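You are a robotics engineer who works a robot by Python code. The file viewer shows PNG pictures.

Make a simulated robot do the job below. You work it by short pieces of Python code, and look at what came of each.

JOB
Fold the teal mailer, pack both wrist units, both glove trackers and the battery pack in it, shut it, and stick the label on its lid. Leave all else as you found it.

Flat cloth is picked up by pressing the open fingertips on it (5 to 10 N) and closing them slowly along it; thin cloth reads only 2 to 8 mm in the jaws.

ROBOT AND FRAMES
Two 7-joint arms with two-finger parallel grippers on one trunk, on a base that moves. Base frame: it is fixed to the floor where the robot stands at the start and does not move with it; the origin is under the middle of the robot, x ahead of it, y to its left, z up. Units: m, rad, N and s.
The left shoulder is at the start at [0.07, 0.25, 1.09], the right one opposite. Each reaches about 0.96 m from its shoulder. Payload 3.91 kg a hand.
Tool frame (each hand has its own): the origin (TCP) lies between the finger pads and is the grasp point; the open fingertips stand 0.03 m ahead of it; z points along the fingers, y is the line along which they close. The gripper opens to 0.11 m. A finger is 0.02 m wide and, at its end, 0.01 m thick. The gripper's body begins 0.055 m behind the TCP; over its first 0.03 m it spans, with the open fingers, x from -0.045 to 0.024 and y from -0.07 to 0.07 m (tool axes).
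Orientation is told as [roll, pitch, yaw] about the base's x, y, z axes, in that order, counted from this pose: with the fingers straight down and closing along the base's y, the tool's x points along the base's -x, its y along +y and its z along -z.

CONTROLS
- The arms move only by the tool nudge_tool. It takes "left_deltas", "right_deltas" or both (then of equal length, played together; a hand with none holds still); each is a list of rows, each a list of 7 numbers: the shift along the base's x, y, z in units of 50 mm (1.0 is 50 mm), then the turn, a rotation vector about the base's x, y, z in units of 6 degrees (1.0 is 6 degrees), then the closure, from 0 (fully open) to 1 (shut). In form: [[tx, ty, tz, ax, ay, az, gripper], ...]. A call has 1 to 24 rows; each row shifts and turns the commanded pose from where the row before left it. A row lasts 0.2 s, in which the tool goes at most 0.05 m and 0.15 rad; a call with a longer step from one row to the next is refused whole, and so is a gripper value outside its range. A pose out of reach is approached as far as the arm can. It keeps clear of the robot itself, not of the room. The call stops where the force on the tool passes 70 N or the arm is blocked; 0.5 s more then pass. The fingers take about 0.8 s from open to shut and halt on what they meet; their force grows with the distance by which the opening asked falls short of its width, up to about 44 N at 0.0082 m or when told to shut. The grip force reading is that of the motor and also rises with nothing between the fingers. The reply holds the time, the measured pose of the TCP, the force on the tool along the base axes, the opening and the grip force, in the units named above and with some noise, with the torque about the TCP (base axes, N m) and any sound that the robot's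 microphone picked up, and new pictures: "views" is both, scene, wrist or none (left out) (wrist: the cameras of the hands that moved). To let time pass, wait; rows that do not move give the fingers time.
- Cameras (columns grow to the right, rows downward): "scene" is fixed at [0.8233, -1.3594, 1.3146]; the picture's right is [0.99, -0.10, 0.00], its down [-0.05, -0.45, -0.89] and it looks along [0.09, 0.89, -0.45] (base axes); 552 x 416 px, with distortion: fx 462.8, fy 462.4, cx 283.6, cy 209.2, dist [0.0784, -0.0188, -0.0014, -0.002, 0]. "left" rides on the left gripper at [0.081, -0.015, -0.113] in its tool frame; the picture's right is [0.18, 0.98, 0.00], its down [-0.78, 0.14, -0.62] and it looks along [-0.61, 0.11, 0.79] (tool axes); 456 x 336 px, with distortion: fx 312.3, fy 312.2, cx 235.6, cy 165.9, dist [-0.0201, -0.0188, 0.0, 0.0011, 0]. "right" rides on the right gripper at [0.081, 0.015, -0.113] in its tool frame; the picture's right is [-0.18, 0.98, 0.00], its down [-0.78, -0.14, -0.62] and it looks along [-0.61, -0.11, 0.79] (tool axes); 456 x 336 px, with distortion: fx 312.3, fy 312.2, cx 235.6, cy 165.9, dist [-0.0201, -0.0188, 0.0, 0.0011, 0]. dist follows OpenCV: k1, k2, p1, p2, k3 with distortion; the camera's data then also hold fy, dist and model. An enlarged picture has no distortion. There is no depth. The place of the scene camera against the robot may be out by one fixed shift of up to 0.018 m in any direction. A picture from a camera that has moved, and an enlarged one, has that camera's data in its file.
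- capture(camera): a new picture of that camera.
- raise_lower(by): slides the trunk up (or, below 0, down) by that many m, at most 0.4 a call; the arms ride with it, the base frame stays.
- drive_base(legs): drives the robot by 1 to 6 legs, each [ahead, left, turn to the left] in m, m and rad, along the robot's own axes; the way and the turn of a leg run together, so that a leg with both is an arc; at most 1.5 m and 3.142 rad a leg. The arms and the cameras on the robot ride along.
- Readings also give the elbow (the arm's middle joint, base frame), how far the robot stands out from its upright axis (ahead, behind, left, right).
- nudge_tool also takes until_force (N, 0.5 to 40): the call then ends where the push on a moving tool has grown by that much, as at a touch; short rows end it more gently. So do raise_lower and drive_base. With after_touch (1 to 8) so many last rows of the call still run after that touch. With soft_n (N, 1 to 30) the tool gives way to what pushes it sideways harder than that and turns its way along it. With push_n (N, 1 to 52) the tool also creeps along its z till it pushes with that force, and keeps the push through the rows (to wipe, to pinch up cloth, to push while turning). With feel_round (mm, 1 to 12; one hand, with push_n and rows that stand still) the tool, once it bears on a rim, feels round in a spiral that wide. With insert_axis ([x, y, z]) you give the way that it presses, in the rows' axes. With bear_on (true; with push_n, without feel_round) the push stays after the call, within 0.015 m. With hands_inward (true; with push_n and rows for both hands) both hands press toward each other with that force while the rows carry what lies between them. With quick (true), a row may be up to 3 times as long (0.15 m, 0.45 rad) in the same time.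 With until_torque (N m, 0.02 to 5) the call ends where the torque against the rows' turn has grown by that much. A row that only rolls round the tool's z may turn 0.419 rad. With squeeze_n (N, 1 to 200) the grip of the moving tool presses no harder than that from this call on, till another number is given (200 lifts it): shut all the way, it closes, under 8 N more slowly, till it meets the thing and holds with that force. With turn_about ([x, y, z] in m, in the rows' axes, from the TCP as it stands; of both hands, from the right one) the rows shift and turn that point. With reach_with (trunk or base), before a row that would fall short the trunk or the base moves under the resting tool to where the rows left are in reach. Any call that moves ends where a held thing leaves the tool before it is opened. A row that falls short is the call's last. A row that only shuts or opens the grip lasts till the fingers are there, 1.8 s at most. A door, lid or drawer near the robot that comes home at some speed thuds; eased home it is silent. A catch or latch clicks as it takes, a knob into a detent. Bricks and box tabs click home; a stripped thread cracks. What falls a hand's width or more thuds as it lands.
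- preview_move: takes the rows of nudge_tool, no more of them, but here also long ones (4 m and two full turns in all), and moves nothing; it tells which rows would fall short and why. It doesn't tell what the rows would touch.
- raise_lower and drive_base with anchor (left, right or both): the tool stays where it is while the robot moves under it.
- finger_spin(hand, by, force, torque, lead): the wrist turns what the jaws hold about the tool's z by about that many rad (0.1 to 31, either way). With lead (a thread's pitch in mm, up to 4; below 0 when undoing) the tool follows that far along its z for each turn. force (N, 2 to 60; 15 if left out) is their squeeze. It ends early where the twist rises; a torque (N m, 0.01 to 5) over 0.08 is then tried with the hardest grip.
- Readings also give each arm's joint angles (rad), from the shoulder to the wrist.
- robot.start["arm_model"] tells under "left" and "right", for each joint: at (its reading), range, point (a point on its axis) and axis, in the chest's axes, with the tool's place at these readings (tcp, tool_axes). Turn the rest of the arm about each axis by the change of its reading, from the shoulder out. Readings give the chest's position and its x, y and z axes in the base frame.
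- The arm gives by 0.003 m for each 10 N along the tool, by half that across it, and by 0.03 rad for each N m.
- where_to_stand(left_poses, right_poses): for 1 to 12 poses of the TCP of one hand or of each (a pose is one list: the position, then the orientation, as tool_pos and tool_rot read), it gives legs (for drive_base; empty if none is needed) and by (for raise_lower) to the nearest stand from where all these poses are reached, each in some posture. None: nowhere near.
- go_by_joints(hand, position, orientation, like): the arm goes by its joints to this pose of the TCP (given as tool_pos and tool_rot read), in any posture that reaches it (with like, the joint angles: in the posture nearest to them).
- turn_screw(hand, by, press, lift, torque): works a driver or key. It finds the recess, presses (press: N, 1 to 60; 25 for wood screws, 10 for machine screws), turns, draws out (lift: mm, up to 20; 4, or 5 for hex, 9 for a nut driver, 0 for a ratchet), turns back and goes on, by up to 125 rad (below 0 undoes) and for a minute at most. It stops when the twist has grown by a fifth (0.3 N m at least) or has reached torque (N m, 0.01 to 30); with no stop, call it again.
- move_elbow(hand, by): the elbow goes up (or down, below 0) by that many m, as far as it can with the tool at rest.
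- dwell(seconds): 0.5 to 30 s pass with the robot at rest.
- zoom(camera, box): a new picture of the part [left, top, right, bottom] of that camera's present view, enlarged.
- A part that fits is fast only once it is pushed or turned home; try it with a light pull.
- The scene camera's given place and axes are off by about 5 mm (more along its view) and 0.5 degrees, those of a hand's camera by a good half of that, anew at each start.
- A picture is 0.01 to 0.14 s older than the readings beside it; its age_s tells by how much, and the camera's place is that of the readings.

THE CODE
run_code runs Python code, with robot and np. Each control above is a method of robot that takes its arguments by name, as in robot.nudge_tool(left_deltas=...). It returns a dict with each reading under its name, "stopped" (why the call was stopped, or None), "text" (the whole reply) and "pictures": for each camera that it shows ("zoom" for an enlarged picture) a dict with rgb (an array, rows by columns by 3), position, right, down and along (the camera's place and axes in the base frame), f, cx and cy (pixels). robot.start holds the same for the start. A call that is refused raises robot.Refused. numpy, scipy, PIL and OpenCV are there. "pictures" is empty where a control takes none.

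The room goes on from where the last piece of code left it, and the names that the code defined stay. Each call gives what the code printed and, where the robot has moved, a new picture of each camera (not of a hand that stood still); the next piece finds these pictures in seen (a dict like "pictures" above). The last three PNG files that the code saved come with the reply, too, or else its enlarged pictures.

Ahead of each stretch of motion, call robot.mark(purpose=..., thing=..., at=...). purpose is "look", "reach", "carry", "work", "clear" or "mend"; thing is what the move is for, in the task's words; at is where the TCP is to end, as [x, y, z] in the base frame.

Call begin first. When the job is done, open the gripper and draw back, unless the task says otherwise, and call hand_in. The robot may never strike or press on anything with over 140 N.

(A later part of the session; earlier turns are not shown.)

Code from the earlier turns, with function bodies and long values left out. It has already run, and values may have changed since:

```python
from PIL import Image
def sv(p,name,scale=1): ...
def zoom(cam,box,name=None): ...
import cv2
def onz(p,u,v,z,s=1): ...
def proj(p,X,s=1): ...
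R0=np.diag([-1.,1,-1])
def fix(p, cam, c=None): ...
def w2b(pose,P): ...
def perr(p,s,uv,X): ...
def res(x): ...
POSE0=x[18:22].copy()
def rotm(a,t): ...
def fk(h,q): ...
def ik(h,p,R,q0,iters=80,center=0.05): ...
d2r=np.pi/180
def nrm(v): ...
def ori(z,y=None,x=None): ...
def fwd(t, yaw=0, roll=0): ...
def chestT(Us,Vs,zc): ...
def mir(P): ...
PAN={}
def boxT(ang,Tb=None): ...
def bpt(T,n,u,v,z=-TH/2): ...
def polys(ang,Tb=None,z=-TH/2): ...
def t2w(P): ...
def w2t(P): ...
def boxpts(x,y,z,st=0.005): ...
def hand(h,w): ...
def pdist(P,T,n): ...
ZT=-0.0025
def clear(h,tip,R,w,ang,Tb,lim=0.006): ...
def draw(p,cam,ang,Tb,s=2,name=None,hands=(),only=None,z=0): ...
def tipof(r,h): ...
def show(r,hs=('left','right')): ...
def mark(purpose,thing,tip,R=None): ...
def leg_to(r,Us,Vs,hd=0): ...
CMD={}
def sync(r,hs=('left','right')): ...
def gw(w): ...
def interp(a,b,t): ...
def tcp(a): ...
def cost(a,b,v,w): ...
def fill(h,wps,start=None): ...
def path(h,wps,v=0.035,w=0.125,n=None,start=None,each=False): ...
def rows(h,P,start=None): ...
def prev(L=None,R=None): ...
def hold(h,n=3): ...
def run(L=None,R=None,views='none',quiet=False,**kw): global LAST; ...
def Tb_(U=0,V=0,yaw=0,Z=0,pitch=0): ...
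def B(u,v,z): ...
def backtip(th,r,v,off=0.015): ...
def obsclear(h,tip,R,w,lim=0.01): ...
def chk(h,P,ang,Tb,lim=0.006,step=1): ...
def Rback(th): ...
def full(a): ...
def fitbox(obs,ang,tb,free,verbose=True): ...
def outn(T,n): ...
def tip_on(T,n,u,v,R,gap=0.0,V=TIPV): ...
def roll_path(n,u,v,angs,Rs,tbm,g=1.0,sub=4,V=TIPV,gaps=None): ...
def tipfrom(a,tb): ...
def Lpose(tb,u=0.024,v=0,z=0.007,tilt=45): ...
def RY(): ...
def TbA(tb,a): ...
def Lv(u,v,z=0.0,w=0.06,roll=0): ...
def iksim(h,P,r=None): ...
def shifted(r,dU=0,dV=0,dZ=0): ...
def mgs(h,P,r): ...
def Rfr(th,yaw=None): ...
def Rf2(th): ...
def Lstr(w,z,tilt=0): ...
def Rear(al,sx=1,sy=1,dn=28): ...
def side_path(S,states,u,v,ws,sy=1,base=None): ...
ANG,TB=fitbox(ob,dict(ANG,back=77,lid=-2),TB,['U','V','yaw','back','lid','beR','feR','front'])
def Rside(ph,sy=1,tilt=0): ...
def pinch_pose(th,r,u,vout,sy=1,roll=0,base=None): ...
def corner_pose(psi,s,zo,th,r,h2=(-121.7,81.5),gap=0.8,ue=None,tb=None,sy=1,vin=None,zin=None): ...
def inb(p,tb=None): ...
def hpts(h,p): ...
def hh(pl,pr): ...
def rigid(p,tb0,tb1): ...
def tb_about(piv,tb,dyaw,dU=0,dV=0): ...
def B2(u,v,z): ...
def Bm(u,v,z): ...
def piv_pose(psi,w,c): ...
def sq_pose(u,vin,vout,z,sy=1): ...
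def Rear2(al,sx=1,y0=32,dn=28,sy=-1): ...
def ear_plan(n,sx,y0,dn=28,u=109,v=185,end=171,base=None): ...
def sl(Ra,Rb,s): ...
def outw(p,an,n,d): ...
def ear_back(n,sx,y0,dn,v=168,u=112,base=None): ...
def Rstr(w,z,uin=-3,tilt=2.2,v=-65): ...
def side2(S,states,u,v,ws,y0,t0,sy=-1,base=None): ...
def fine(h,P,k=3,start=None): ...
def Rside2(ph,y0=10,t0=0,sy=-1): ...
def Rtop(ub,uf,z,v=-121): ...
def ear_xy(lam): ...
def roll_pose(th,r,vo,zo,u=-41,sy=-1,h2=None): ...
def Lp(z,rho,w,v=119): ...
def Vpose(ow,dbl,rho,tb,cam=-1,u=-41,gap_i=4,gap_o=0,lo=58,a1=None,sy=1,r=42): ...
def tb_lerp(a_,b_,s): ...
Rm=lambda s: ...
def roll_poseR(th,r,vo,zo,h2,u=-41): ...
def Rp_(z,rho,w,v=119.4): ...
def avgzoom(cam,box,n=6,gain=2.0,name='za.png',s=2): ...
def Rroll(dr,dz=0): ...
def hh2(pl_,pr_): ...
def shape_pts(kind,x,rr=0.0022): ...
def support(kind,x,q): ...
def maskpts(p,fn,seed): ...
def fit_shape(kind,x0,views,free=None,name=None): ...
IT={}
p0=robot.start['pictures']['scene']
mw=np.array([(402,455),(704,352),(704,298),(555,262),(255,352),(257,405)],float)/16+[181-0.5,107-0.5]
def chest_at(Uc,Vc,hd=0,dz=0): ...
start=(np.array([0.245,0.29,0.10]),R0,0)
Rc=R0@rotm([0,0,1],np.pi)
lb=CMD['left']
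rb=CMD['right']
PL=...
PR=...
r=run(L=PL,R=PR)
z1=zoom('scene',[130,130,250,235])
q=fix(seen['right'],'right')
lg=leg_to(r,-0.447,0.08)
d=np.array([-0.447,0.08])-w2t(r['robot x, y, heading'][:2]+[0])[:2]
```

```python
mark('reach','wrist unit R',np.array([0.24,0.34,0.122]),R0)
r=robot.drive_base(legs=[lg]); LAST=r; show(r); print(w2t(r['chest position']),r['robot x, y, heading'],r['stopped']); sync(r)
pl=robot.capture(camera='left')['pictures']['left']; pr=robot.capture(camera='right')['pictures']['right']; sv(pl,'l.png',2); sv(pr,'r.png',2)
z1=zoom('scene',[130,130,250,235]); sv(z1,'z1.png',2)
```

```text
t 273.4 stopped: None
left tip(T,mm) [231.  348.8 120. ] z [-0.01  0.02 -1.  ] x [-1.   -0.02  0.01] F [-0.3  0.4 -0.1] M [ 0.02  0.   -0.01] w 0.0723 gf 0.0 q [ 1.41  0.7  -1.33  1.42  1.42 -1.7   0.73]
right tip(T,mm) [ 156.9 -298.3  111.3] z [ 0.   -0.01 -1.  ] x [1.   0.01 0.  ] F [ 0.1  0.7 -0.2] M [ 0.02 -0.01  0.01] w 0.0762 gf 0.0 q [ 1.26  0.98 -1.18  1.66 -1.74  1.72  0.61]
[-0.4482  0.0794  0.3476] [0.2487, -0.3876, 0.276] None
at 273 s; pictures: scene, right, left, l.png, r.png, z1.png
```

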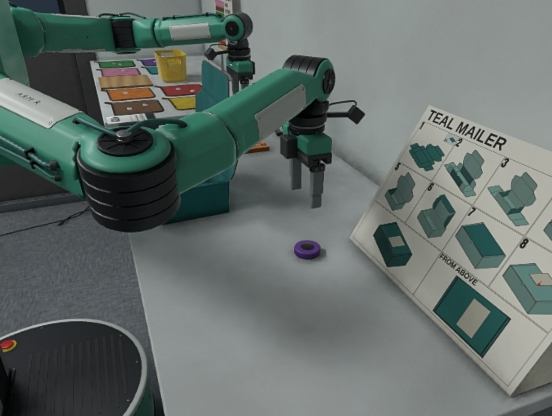

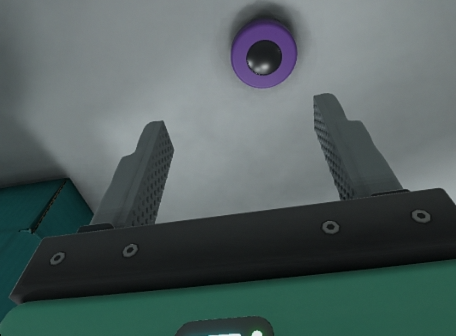

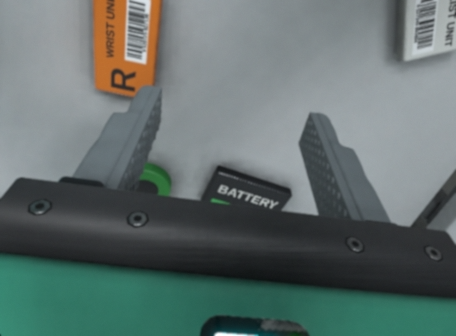

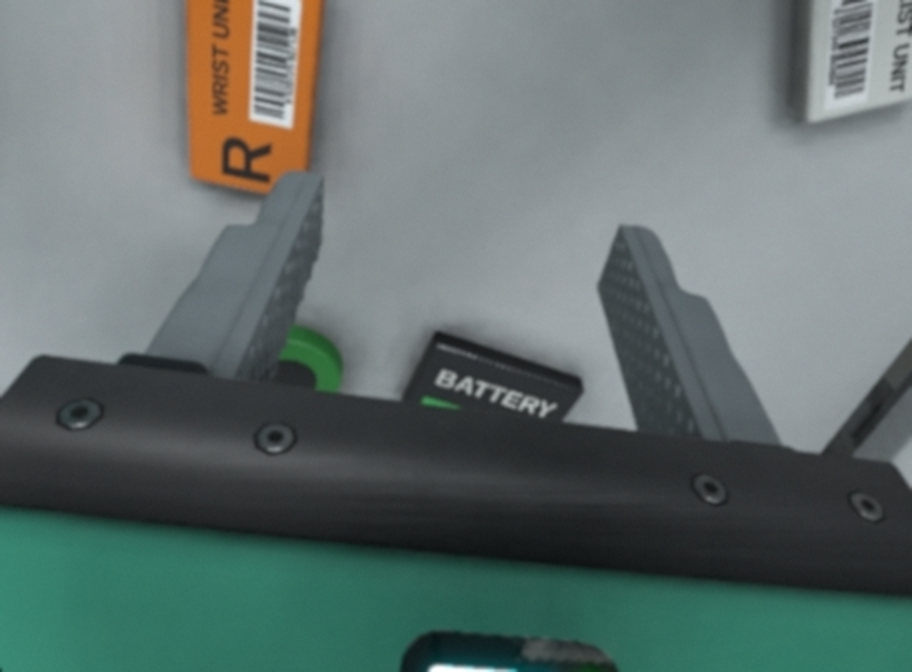

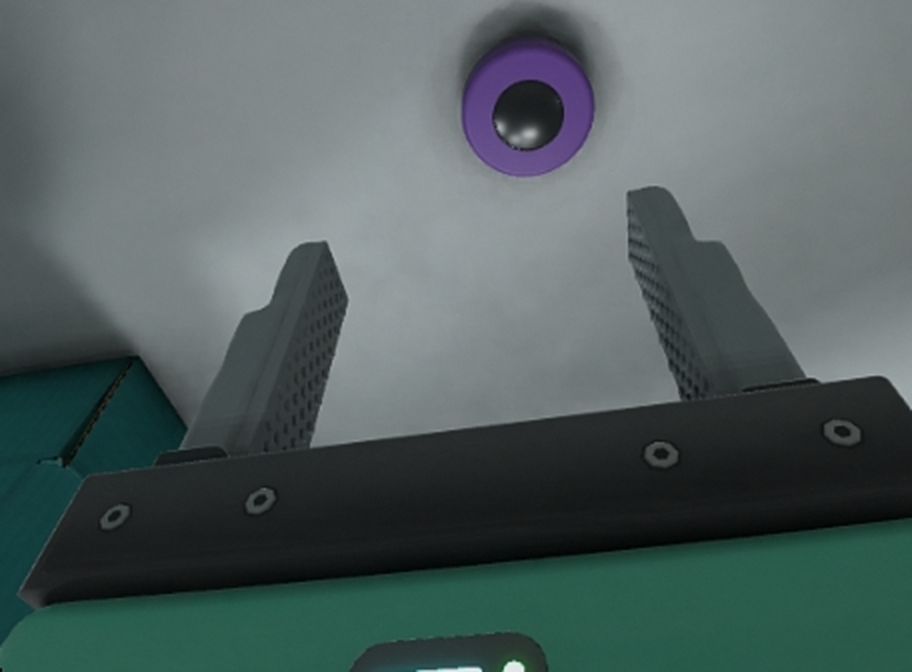

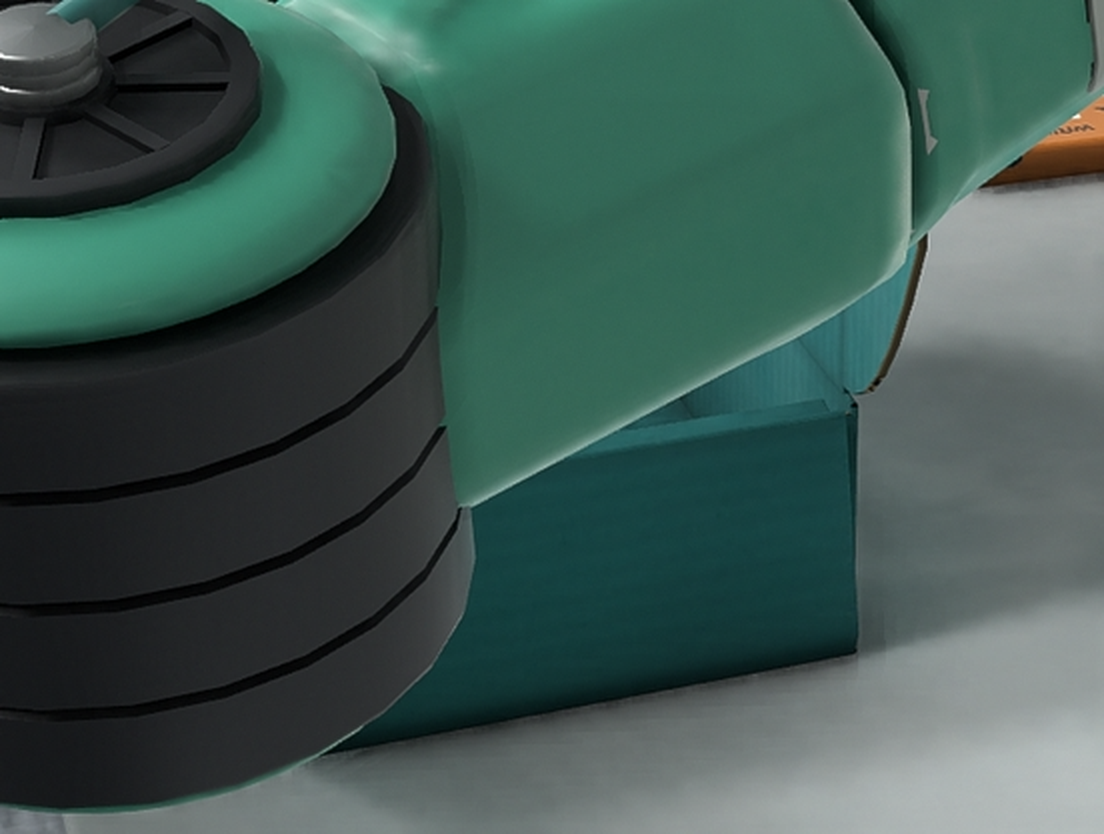

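```python
zr=zoom('right',[215,5,315,100]); mpr=maskpts(zr,lambda c:(c[...,2]>c[...,1]+18),proj(fix(zr,'right'),t2w([[0.158,-0.3198+0.02,0.012]]))[0])
xp=fit_shape('cyl',IT['purple'],[(zr,'right',mpr)],free=[0,1],name='purple R')
xp2=fit_shape('cyl',np.r_[IT['purple'],ZT],[(zr,'right',mpr)],free=[0,1,4],name='purple R z')
def draw_items(p,cam,names,name,s=2,it=None):
    im=np.array(Image.fromarray(p['rgb']).resize((p['rgb'].shape[1]*s,p['rgb'].shape[0]*s),Image.LANCZOS));q=fix(p,cam)
    for n in names:
        x=(it or IT)[n]
        if len(x)>=6:
            z0=x[6] if len(x)>6 else ZT
            for z in(z0,z0+x[5]):
                P=np.array([[sx*x[3]/2,sy*x[4]/2,z] for sx,sy in[(1,1),(1,-1),(-1,-1),(-1,1)]])@rotm([0,0,1],x[2]*d2r).T+[x[0],x[1],0]
                cv2.polylines(im,[np.round(proj(q,t2w(P),s)*8).astype(np.int32)],True,(0,255,255) if z>z0 else (255,0,0),1,cv2.LINE_AA,3)
        else:
            z0=x[4] if len(x)>4 else ZT
            for z in(z0,z0+x[3]):
                P=np.array([[x[0]+x[2]/2*np.cos(t_),x[1]+x[2]/2*np.sin(t_),z] for t_ in np.linspace(0,6.283,48)])
                cv2.polylines(im,[np.round(proj(q,t2w(P),s)*8).astype(np.int32)],True,(0,255,255) if z>z0 else (255,0,0),1,cv2.LINE_AA,3)
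    Image.fromarray(im).save(name)
draw_items(pl,'left',['orange','green','battery','white'],'d2.png')
zw=zoom('left',[376,0,456,75]); draw_items(zw,'left',['white'],'d3.png')
```

```text
purple R [ 0.1571 -0.3186  0.0524  0.0147] rms mm 0.21
purple R z [ 0.1566 -0.3186  0.0524  0.0147 -0.004 ] rms mm 0.13
at 273 s; pictures: d2.png, d3.png
```

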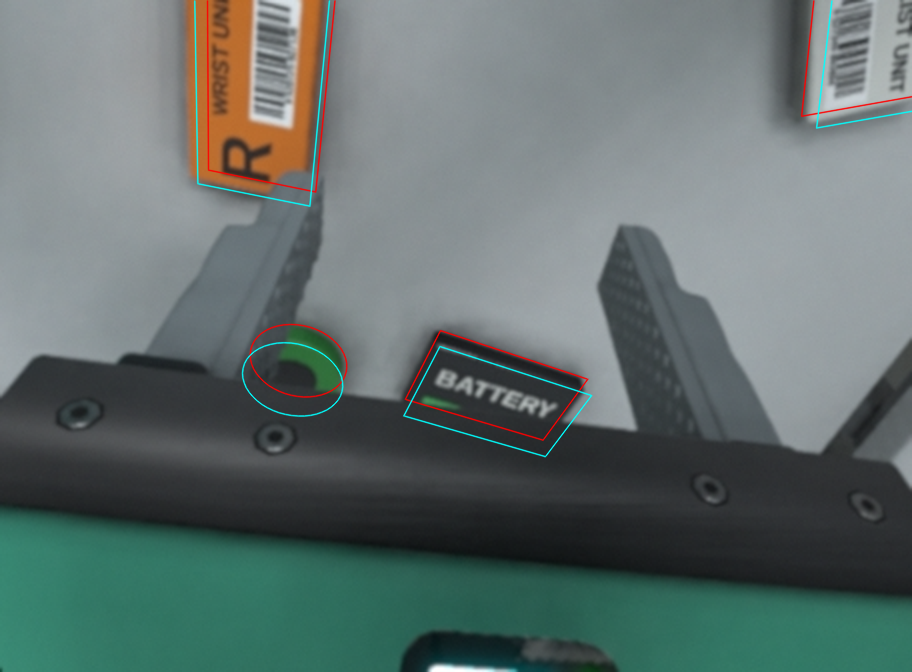

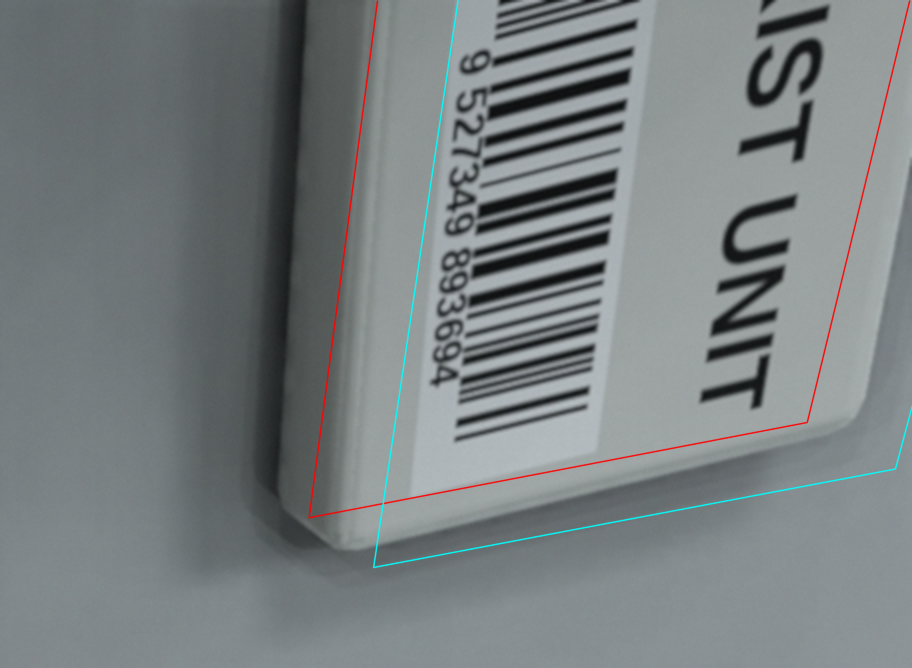

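```python
ps=robot.capture(camera='scene')['pictures']['scene']
pl=robot.capture(camera='left')['pictures']['left']
pr=robot.capture(camera='right')['pictures']['right']
draw_items(ps,'scene',list(IT),'a.png',2)
draw_items(pl,'left',['orange','green','battery','white'],'b.png',2)
draw_items(pr,'right',['purple'],'c.png',2)
```

```text
at 273 s; pictures: a.png, b.png, c.png
```

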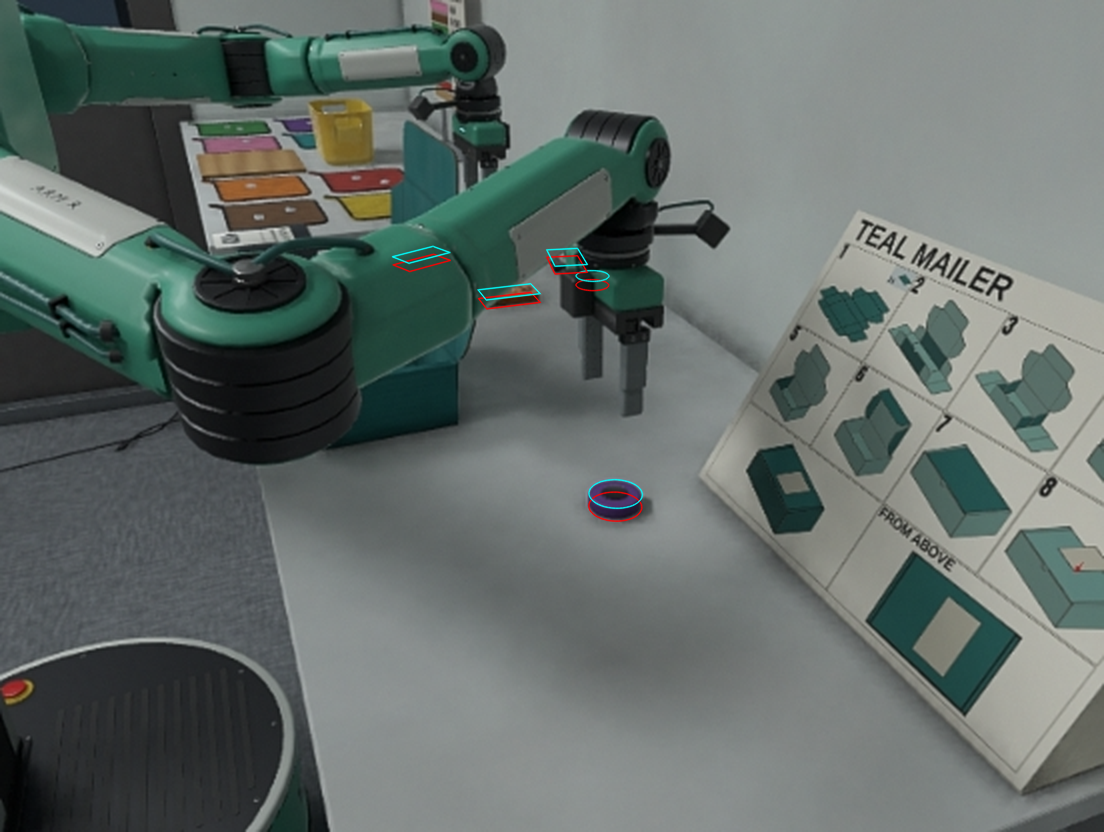

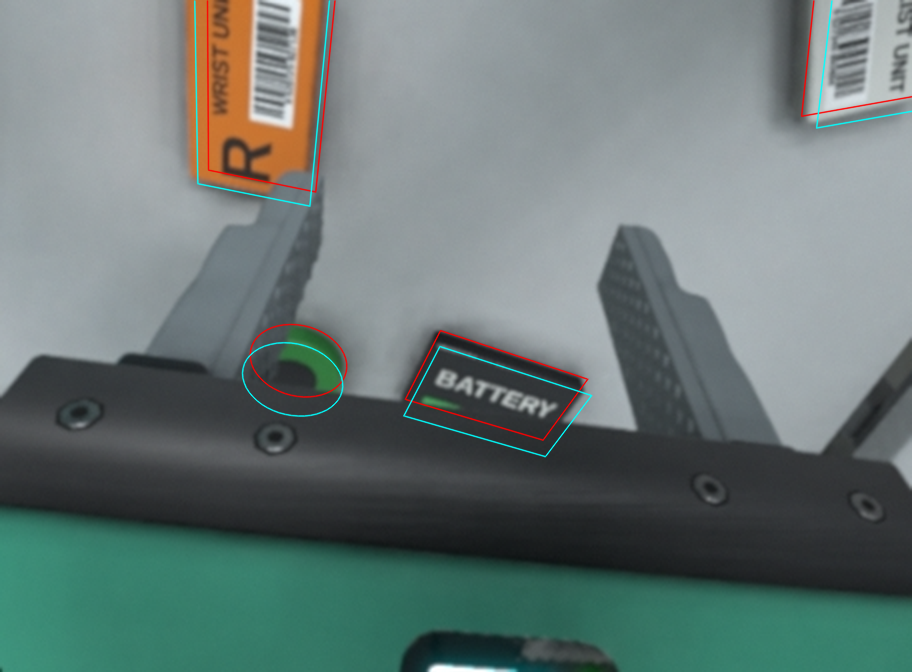

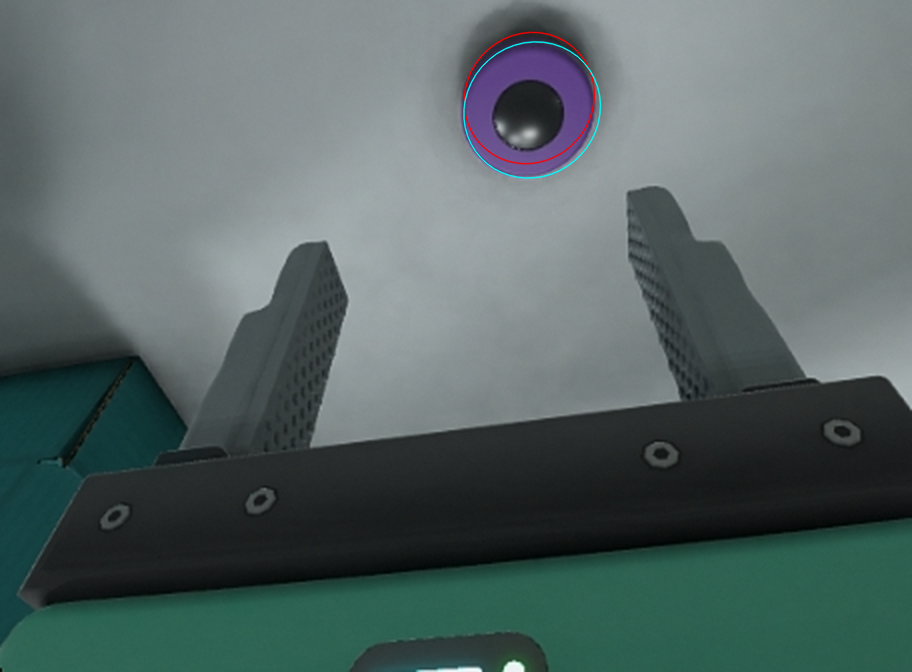

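```python
sync(LAST)
RO=fwd(6,-2)
tl=np.array([0.2465,0.2650,0.045]); tr=np.array([0.157,-0.3186,0.045])
PL=path('left',[((0.243,0.275,0.085),sl(CMD['left'][1],RO,0.8),gw(0.072)),(tl,RO,gw(0.072))],v=0.03)
PR=path('right',[((0.157,-0.316,0.08),Rc,gw(0.076)),(tr,Rc,gw(0.076))],n=len(PL))
Tb=Tb_(*TB)
for h,P in(('left',PL),('right',PR)):
    for i,(tip,R,g) in enumerate(P):
        o=clear(h,tip,R,(1-g)*.11,ANG,Tb,0.012)
        if o: print(h,i,o)
    print(mgs(h,P,LAST))
prev(L=PL,R=PR)
print(len(PL))
```

```text
(array([0.36, 0.4 , 0.45, 0.5 , 0.54]), array([ 1.37,  0.57, -1.47,  1.4 ,  1.33, -1.46,  0.8 ]), np.float64(1.46))
(array([0.33, 0.37, 0.41, 0.45, 0.48]), array([ 1.27,  1.01, -1.36,  1.6 , -1.73,  1.53,  0.57]), np.float64(1.53))
every row is in reach
5
at 273 s; pictures: scene
```

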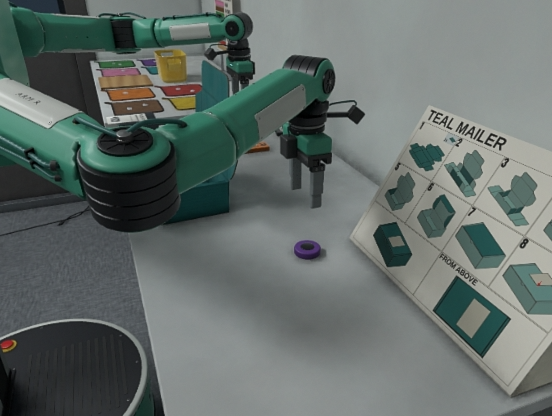

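```python
mark('reach','wrist unit (orange) and glove tracker (purple)',tl,RO)
r=run(L=PL,R=PR,views='wrist')
pl=r['pictures']['left'];pr=r['pictures']['right']
draw_items(pl,'left',['orange'],'b.png',2)
draw_items(pr,'right',['purple'],'c.png',2)
```

```text
>> ['stops so far: 1, the hardest at 71 N']
t 275.5 stopped: None
left tip(T,mm) [245.  266.6  45.3] z [ 0.1  -0.   -0.99] x [-0.99  0.04 -0.1 ] F [-0.2 -0.4  0.3] M [ 0.02 -0.02 -0.03] w 0.0723 gf 0.1 q [ 1.32  0.57 -1.38  1.43  1.27 -1.52  0.8 ]
right tip(T,mm) [ 157.7 -319.5   46.8] z [ 0.  0. -1.] x [1. 0. 0.] F [ 0.3  0.2 -0.3] M [-0.02 -0.02 -0.01] w 0.0762 gf 0.1 q [ 1.17  1.   -1.2   1.61 -1.79  1.6   0.56]
at 276 s; pictures: scene, right, left, b.png, c.png
```

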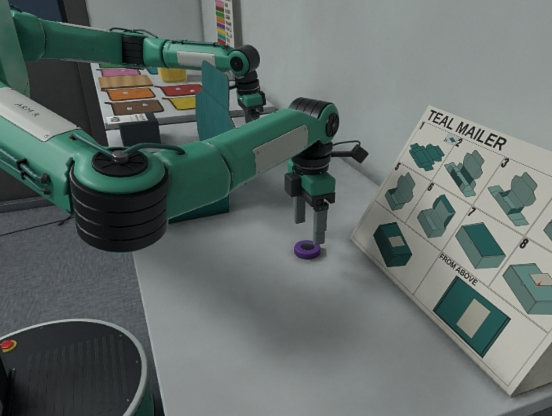

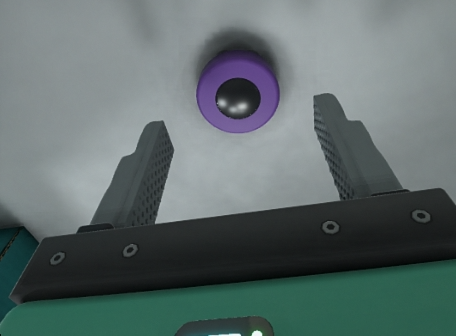

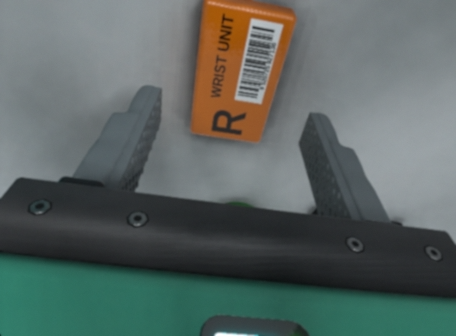

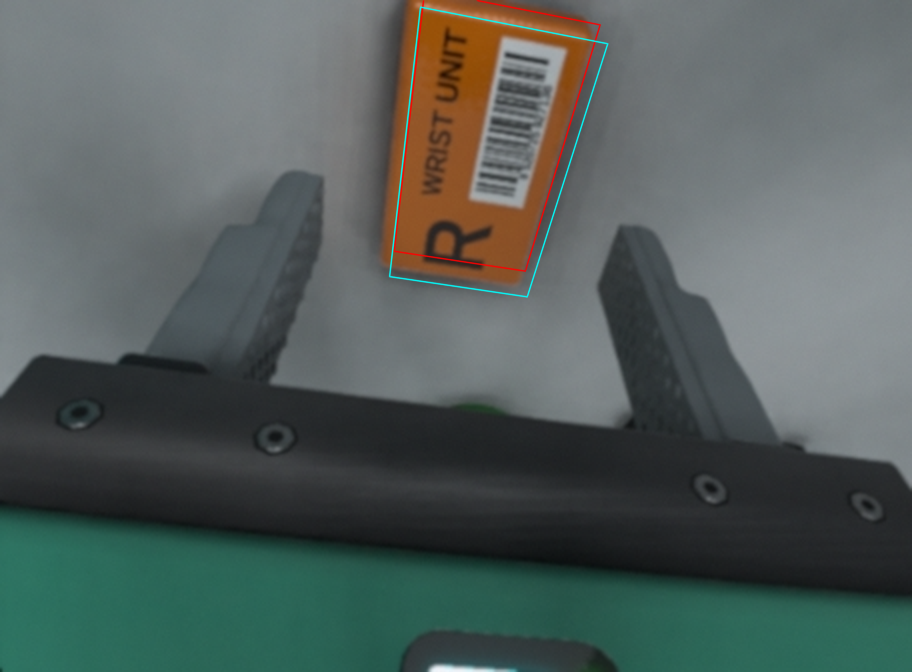

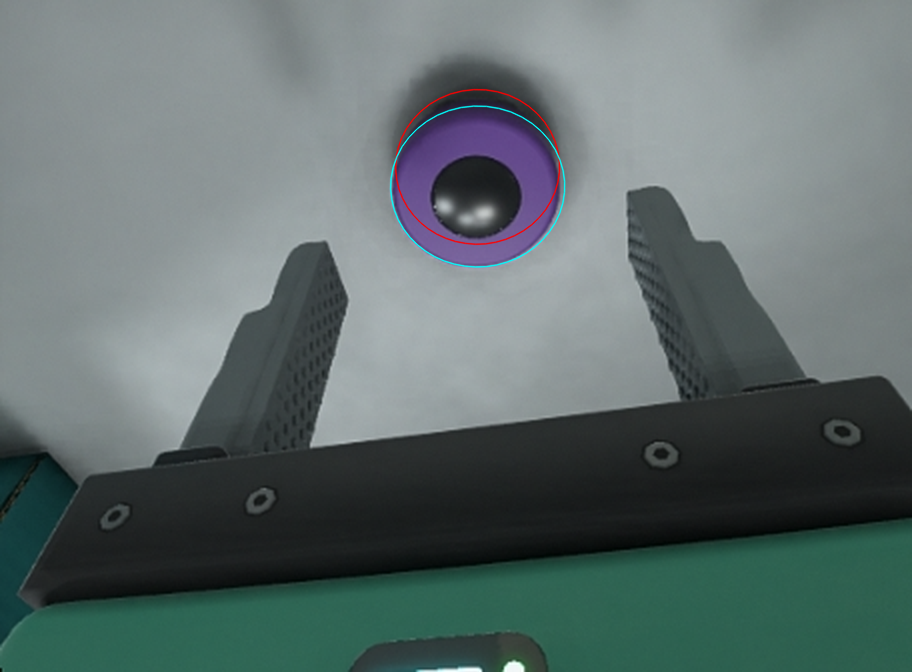

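```python
sync(LAST)
tl=np.array([0.2450,0.2650,0.0045]); tr=np.array([0.158,-0.319,0.0035])
PL=path('left',[(tl+[0,0,0.012],RO,None),(tl,RO,None)],each=True)
PR=path('right',[(tr+[0,0,0.012],Rc,None),(tr,Rc,None)],each=True)
mark('reach','wrist unit (orange) and glove tracker (purple)',tl,RO)
r=run(L=PL,R=PR)
```

```text
>> ['stops so far: 1, the hardest at 71 N']
t 276.4 stopped: None
left tip(T,mm) [244.9 262.7   4. ] z [ 0.1   0.   -0.99] x [-0.99  0.04 -0.1 ] F [ 0.2 -0.3 -0.6] M [-0.02  0.01  0.  ] w 0.0723 gf 0.1 q [ 1.26  0.56 -1.39  1.4   1.23 -1.46  0.8 ]
right tip(T,mm) [ 157.2 -317.9    3.8] z [ 0.  0. -1.] x [1. 0. 0.] F [-0.7 -0.9  0.1] M [ 0.02 -0.03 -0.01] w 0.0762 gf 0.0 q [ 1.11  0.99 -1.22  1.58 -1.82  1.52  0.55]
at 276 s; pictures: scene, right, left
```

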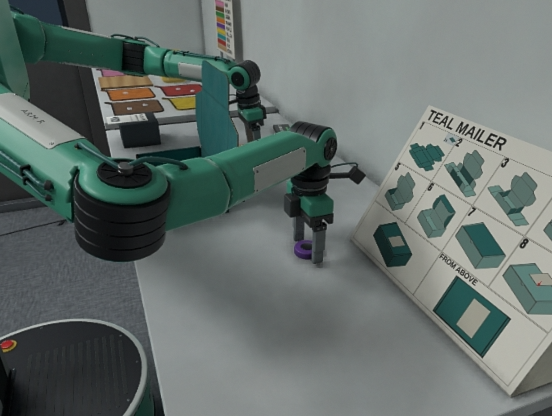

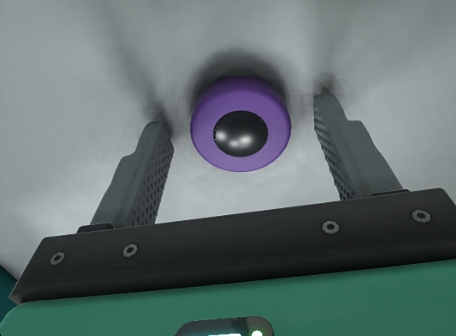

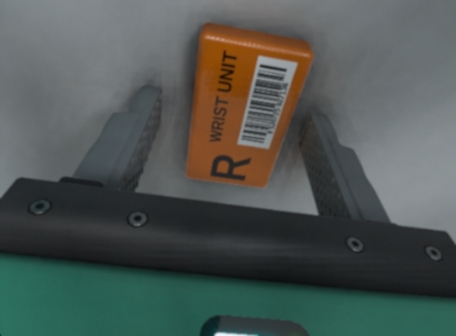

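```python
r=run(L=[(CMD['left'][0],CMD['left'][1],1.0)],R=[(CMD['right'][0],CMD['right'][1],1.0)],squeeze_n=18)
def item_pts(name):
    x=IT[name]
    if len(x)>=6: return boxpts((-x[3]/2,x[3]/2),(-x[4]/2,x[4]/2),(0,x[5]),0.005)
    a=np.linspace(0,2*np.pi,36,endpoint=False)
    return np.array([[x[2]/2*np.cos(t),x[2]/2*np.sin(t),z] for t in a for z in(0,x[3]/2,x[3])])
def held(name,h,c,yaw=0):
    # item points in the tool frame (origin at finger tip)
    tip,R=tipof(LAST,h);P=item_pts(name)@rotm([0,0,1],yaw*d2r).T+[c[0],c[1],ZT]
    return (P-tip)@R
def chk2(h,P,w,Q=None,lim=0.008,k=3,start=None):
    Tb=Tb_(*TB);T=boxT(ANG,Tb);best={}
    for i,(tip,R,g) in enumerate(fine(h,P,k,start)):
        ww=w if w is not None else (1-g)*.11
        G={g_:(p-[0,0,.03])@R.T+tip for g_,p in hand(h,ww).items()}
        if Q is not None: G['item']=Q@R.T+tip
        for g_,p in G.items():
            for n in PAN:
                d=pdist(p,T,n).min()
                if d<lim and d<best.get((g_,n),(1,))[0]: best[(g_,n)]=(d,i/k)
            d=np.linalg.norm(np.maximum(np.abs(p-[-0.075,0.47,0.035])-[0.075,0.06,0.042],0),axis=1).min()
            if d<lim*2 and d<best.get((g_,'disp'),(1,))[0]: best[(g_,'disp')]=(d,i/k)
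    print(h,{'%s/%s'%k_:(round(v[0]*1e3,1),round(v[1],1)) for k_,v in best.items()})
    m=mgs(h,P,LAST);print(' margins',m[0],'q',m[1],'min|q6|',m[2])
print(list(PAN))
```

```text
>> ['stops so far: 1, the hardest at 71 N']
t 278.2 stopped: None
left tip(T,mm) [244.3 264.2   5.3] z [ 0.1  -0.   -0.99] x [-0.99  0.03 -0.1 ] F [ 0.4 -0.  -0.1] M [-0.01  0.   -0.01] w 0.0472 gf 16.9 q [ 1.26  0.56 -1.39  1.4   1.23 -1.46  0.79]
right tip(T,mm) [ 157.6 -317.6    3.4] z [ 0.  0. -1.] x [1. 0. 0.] F [-0.8  0.4  0.4] M [0.   0.01 0.01] w 0.0498 gf 14.6 q [ 1.11  0.99 -1.22  1.58 -1.82  1.52  0.55]
left meanF [ 0.1  -0.06  0.09]
right meanF [-0.01  0.08  0.08]
['base', 'front', 'back', 'lid', 'tuck', 'feL', 'beL', 'owL', 'stL', 'iwL', 'lfL', 'feR', 'beR', 'owR', 'stR', 'iwR', 'lfR']
at 278 s; pictures: scene, right, left
```

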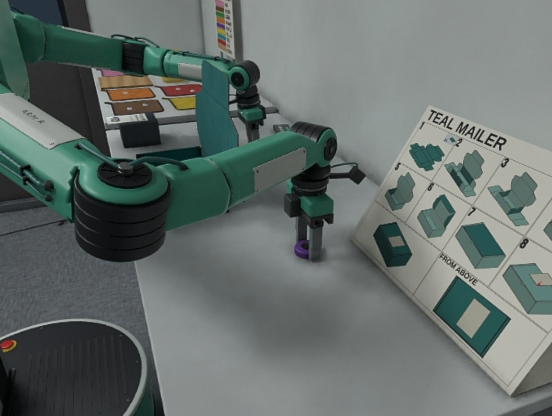

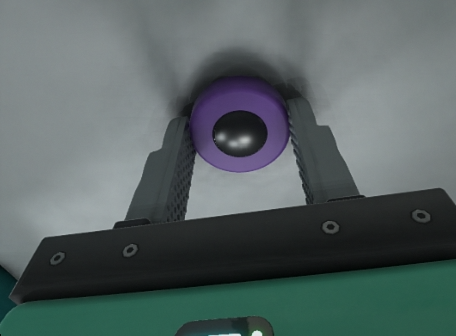

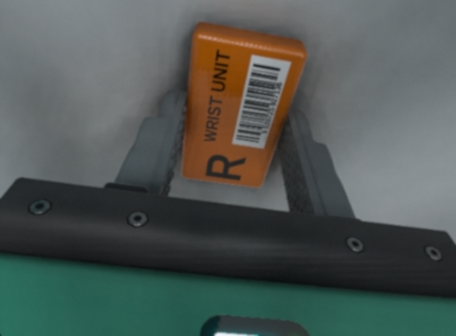

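```python
pl=seen['left'];pr=seen['right']
po=maskpts(pl,lambda a:(a[...,0]>a[...,2]*1.8+10)&(a[...,0]>60),(215,40))
xo=fit_shape('box',[0.245,0.264,-2,0.085,0.047,0.014],[(pl,'left',po)],[0,1,2],'orange')
pp=maskpts(pr,lambda a:(a[...,2]>a[...,1]*1.35+5),(205,130))
xp=fit_shape('cyl',IT['purple'],[(pr,'right',pp)],[0,1],'purple')
IT['orange']=xo;IT['purple']=xp
draw_items(pl,'left',['orange'],'b.png',2)
draw_items(pr,'right',['purple'],'c.png',2)
sync(LAST)
QO=held('orange','left',xo[:2],xo[2]);QP=held('purple','right',xp[:2])
RP=fwd(6,0.1)
wps=[((0.240,0.272,0.035),RO,None),((0.20,0.287,0.085),RO,None),((0.10,0.29,0.104),RP,None),((0.035,0.265,0.106),RP,None),((-0.005,0.21,0.106),RP,None),(Bm(12,110,104),RP,None),(Bm(18,66,102),RP,None)]
PL=path('left',wps,v=0.04)
chk2('left',PL,0.047,QO,0.015);print(len(PL))
```

```text
orange [ 0.2458  0.2626 -1.7276  0.085   0.047   0.014 ] rms mm 0.67
purple [ 0.1573 -0.3173  0.0524  0.0147] rms mm 0.42
left {}
 margins [0.5  0.46 0.44 0.43 0.42 0.42 0.35 0.31 0.28 0.32 0.37 0.45] q [ 1.53  0.38 -1.6   2.06  1.41 -1.56  1.69] min|q6| 1.51
12
at 278 s; pictures: b.png, c.png
```

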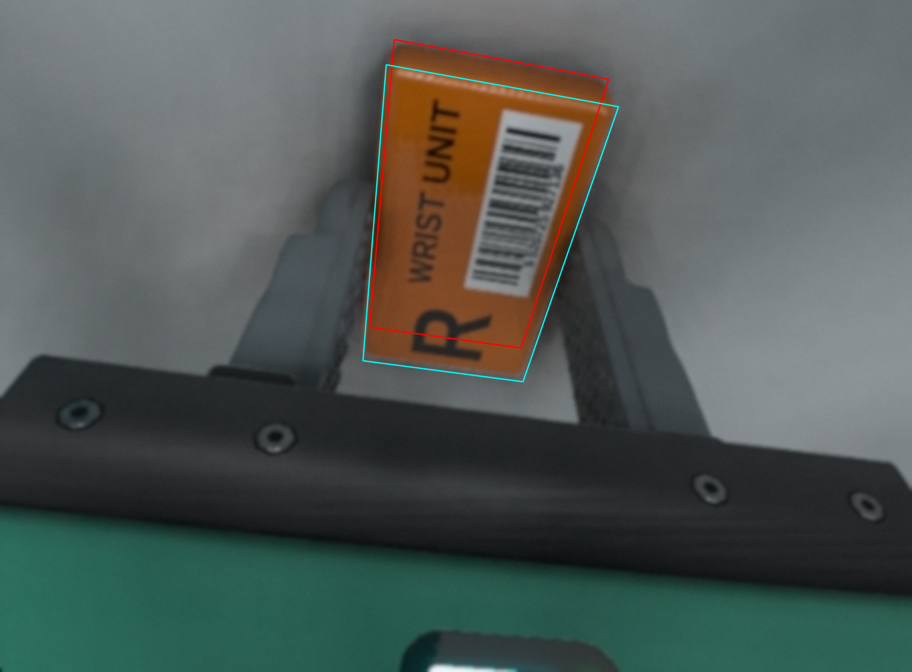

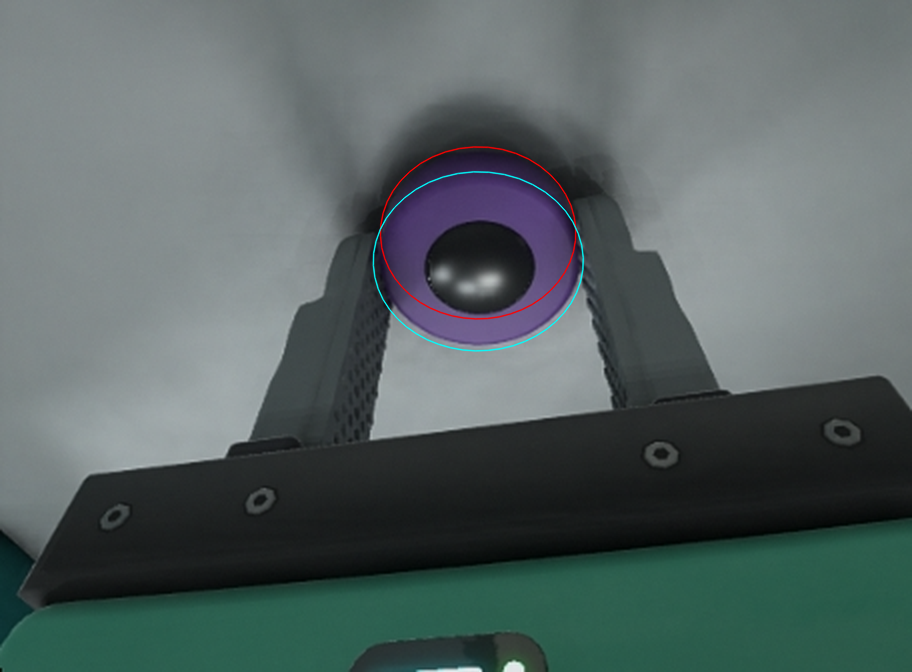

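```python
wr=[((0.150,-0.315,0.035),Rc,None),((0.08,-0.30,0.09),Rc,None),((-0.045,-0.245,0.104),Rc,None)]
PR=path('right',wr,n=len(PL))
chk2('right',PR,0.05,QP,0.015)
PR2=path('right',[(Bm(-45,-200,104),Rc,None),(Bm(-42,-5,100),Rc,None),(Bm(-42,-5,7),Rc,None)],start=PR[-1])
chk2('right',PR+PR2,0.05,QP,0.015)
print(min(hh((a[0],a[1],gw(.047)),(b[0],b[1],gw(.05))) for a,b in zip(PL,PR)))
mark('carry','wrist unit (orange)',PL[-1][0],RP)
r=run(L=PL,R=PR,views='wrist')
pl=r['pictures']['left'];pr=r['pictures']['right']
draw(pl,'left',ANG,Tb_(*TB),2,'b.png')
_=draw(pr,'right',ANG,Tb_(*TB),2,'c.png')
```

```text
right {}
 margins [0.46 0.44 0.43 0.42 0.41 0.4  0.41 0.41 0.39 0.32 0.26 0.2 ] q [ 1.35  1.28 -1.39  2.31 -1.64  1.59  1.02] min|q6| 1.55
right {'item/front': (np.float64(9.9), 22.7), 'item/base': (np.float64(1.1), 22.7), 'tip+/base': (np.float64(7.0), 22.7), 'tip-/base': (np.float64(7.0), 22.7)}
 margins [0.46 0.44 0.43 0.42 0.41 0.4  0.41 0.41 0.39 0.32 0.26 0.2  0.16 0.12 0.12 0.13 0.15 0.18 0.22 0.27 0.28 0.3  0.33] q [ 1.42  0.5  -1.78  2.19 -1.84  1.42  1.72] min|q6| 1.42
0.22246442726614649
  >> ['stops so far: 1, the hardest at 71 N']
t 281.2 stopped: None
left tip(T,mm) [-0.2 86.2 98.7] z [ 0.1  -0.   -0.99] x [-0.99  0.   -0.1 ] F [ 0.1  0.4 -0.5] M [ 0.02 -0.04  0.  ] w 0.0472 gf 16.6 q [ 1.32  0.37 -1.4   2.06  1.29 -1.75  1.64]
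right tip(T,mm) [ -45.2 -244.8  103.2] z [ 0.  0. -1.] x [ 1.   -0.01  0.  ] F [-0.6 -0.4 -0.4] M [0.01 0.01 0.02] w 0.0498 gf 15.0 q [ 1.13  1.27 -1.16  2.32 -1.67  1.65  1.02]
at 281 s; pictures: scene, right, left, b.png, c.png
```

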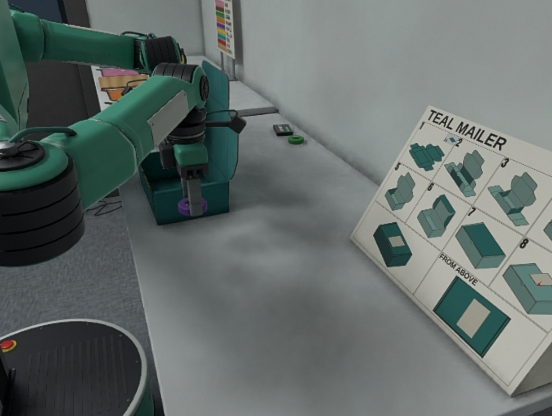

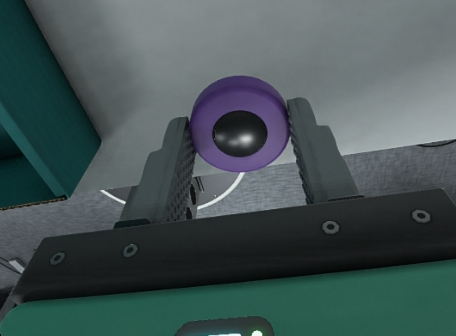

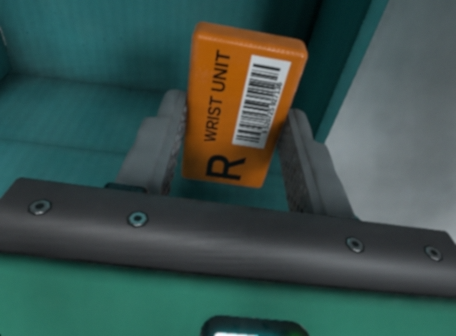

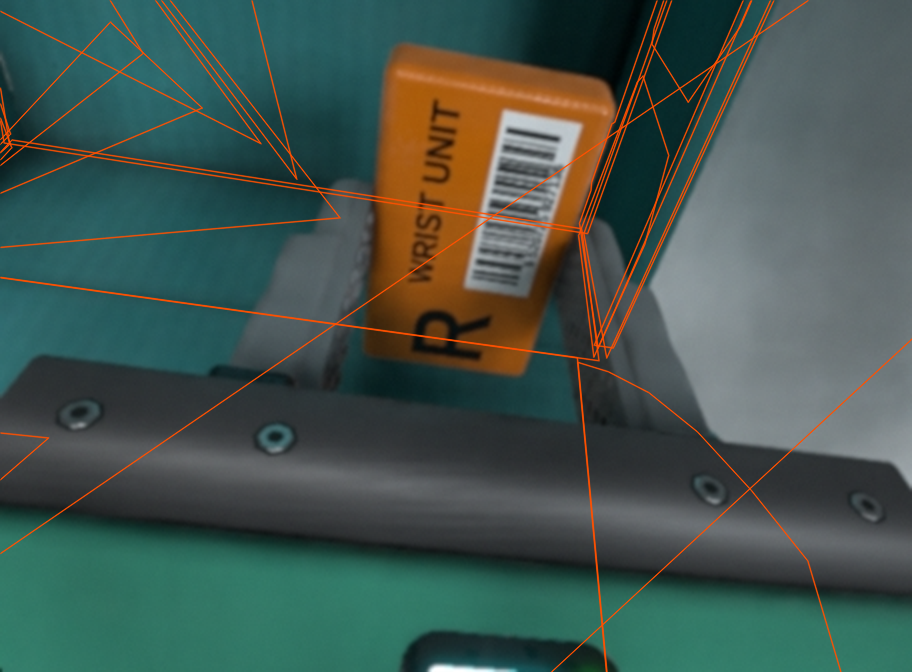

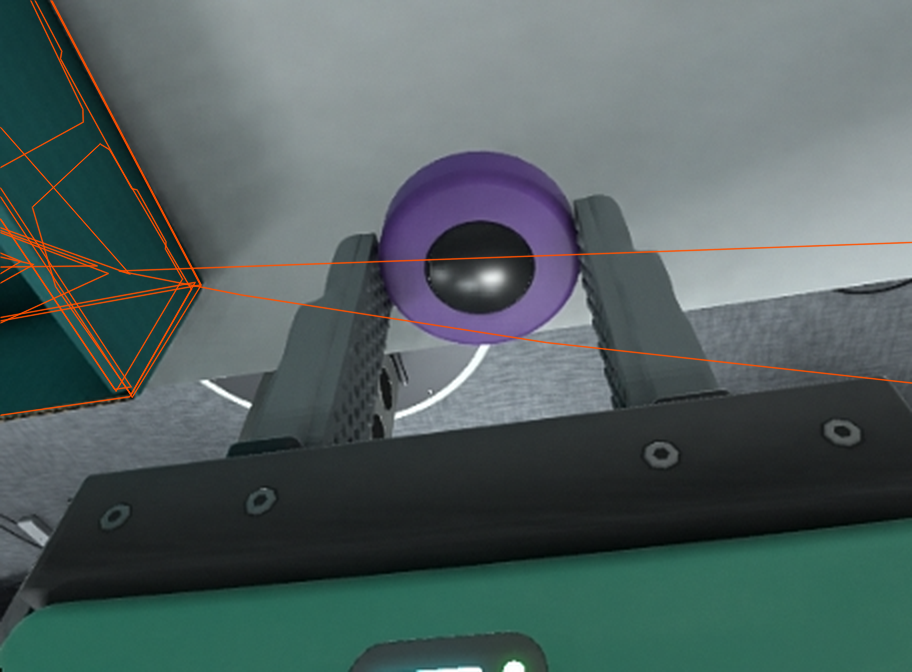

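```python
sync(LAST,['left'])
tgt=Bm(27.5,63.5,8.3)
PL=path('left',[(Bm(24,64,60),RP,None),(Bm(27.5,63.5,22),RP,None),(tgt,RP,None)],each=True)
chk2('left',PL,0.047,QO,0.012)
mark('carry','wrist unit (orange)',tgt,RP)
r=run(L=PL,views='wrist')
print(inb(tipof(r,'left')[0]))
```

```text
left {'item/back': (np.float64(6.7), 4.7), 'item/base': (np.float64(0.5), 4.7), 'tip+/base': (np.float64(7.3), 4.7), 'tip-/base': (np.float64(7.3), 4.7)}
 margins [0.32 0.37 0.42 0.46 0.49] q [ 1.33  0.38 -1.65  1.99  1.19 -1.52  1.64] min|q6| 1.52
  >> ['stops so far: 1, the hardest at 71 N']
t 282.6 stopped: None
left tip(T,mm) [ 5.2 86.  10.5] z [ 0.1   0.   -0.99] x [-0.99 -0.01 -0.1 ] F [-0.9  0.2 -0.9] M [0.   0.01 0.  ] w 0.0472 gf 17.1 q [ 1.22  0.38 -1.52  2.    1.13 -1.63  1.61]
right tip(T,mm) [ -44.8 -246.1  103. ] z [ 0.  0. -1.] x [ 1.   -0.01  0.  ] F [ 0.   1.2 -0.6] M [ 0.01  0.02 -0.02] w 0.0498 gf 14.7 q [ 1.14  1.27 -1.16  2.32 -1.67  1.65  1.02]
[26.  64.5 10.5]
at 283 s; pictures: scene, left
```

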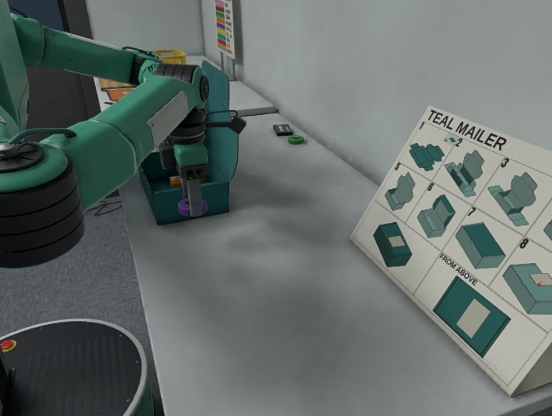

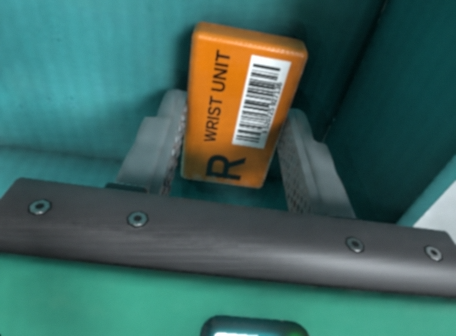

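```python
sync(LAST)
t0=Bm(27.5,63.5,8.0)
r=run(L=[(t0,RP,1.0),(t0,RP,gw(0.055))],quiet=True)
show(r,['left'])
sync(LAST)
RWh=fwd(6,25)
tw=np.array([0.1645,0.491,0.045])
PL1=path('left',[(Bm(24,64,60),RP,None),(Bm(14,75,102),RP,None)],v=0.04)
PL2=path('left',[((-0.008,0.20,0.108),RP,gw(0.06)),((0.03,0.285,0.108),fwd(6,5),gw(0.072)),((0.13,0.42,0.10),fwd(6,18),None),((0.16,0.485,0.075),RWh,None),(tw,RWh,None)],v=0.042,start=PL1[-1])
PL=PL1+PL2
chk2('left',PL,None,None,0.012)
PRa=[CMD['right']]*3
PRb=path('right',[(Bm(-44,-200,104),Rc,None),(Bm(-43,-30,102),Rc,None),(Bm(-42,-8,85),Rc,None),(Bm(-42,-6,12),Rc,None)],n=len(PL)-3)
PR=PRa+PRb
chk2('right',PR,0.05,QP,0.015)
print(len(PL),[round(hh((a[0],a[1],a[2]),(b[0],b[1],gw(.05))),3) for a,b in zip(PL,PR)])
prev(L=PL,R=PR)
```

```text
>> ['stops so far: 1, the hardest at 71 N']
t 283.4 stopped: None
left tip(T,mm) [ 7.  83.3  7.8] z [ 0.1   0.   -0.99] x [-0.99 -0.01 -0.1 ] F [-0.3 -0.  -0.5] M [ 0.01 -0.   -0.01] w 0.0553 gf 0.0 q [ 1.21  0.38 -1.52  1.99  1.12 -1.63  1.6 ]
left {'fin+/stL': (np.float64(7.9), 1.0), 'fin+/iwL': (np.float64(7.8), 1.0), 'tip+/stL': (np.float64(9.4), 2.0), 'tip+/iwL': (np.float64(9.4), 2.0)}
 margins [0.37 0.36 0.35 0.36 0.31 0.29 0.31 0.34 0.4  0.47 0.52 0.53 0.55 0.57 0.63] q [ 1.43  1.06 -1.59  1.64  1.4  -1.38  1.04] min|q6| 1.38
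right {'item/front': (np.float64(10.1), 14.7), 'tip+/base': (np.float64(12.0), 14.7), 'tip-/base': (np.float64(12.0), 14.7), 'item/base': (np.float64(6.1), 14.7)}
 margins [0.2  0.2  0.2  0.17 0.14 0.13 0.13 0.15 0.17 0.19 0.23 0.26 0.29 0.3  0.33] q [ 1.4   0.51 -1.75  2.19 -1.84  1.45  1.71] min|q6| 1.45
15 [np.float64(0.225), np.float64(0.225), np.float64(0.233), np.float64(0.245), np.float64(0.256), np.float64(0.266), np.float64(0.273), np.float64(0.282), np.float64(0.288), np.float64(0.29), np.float64(0.289), np.float64(0.295), np.float64(0.317), np.float64(0.351), np.float64(0.363)]
every row is in reach
at 283 s; pictures: scene, left
```

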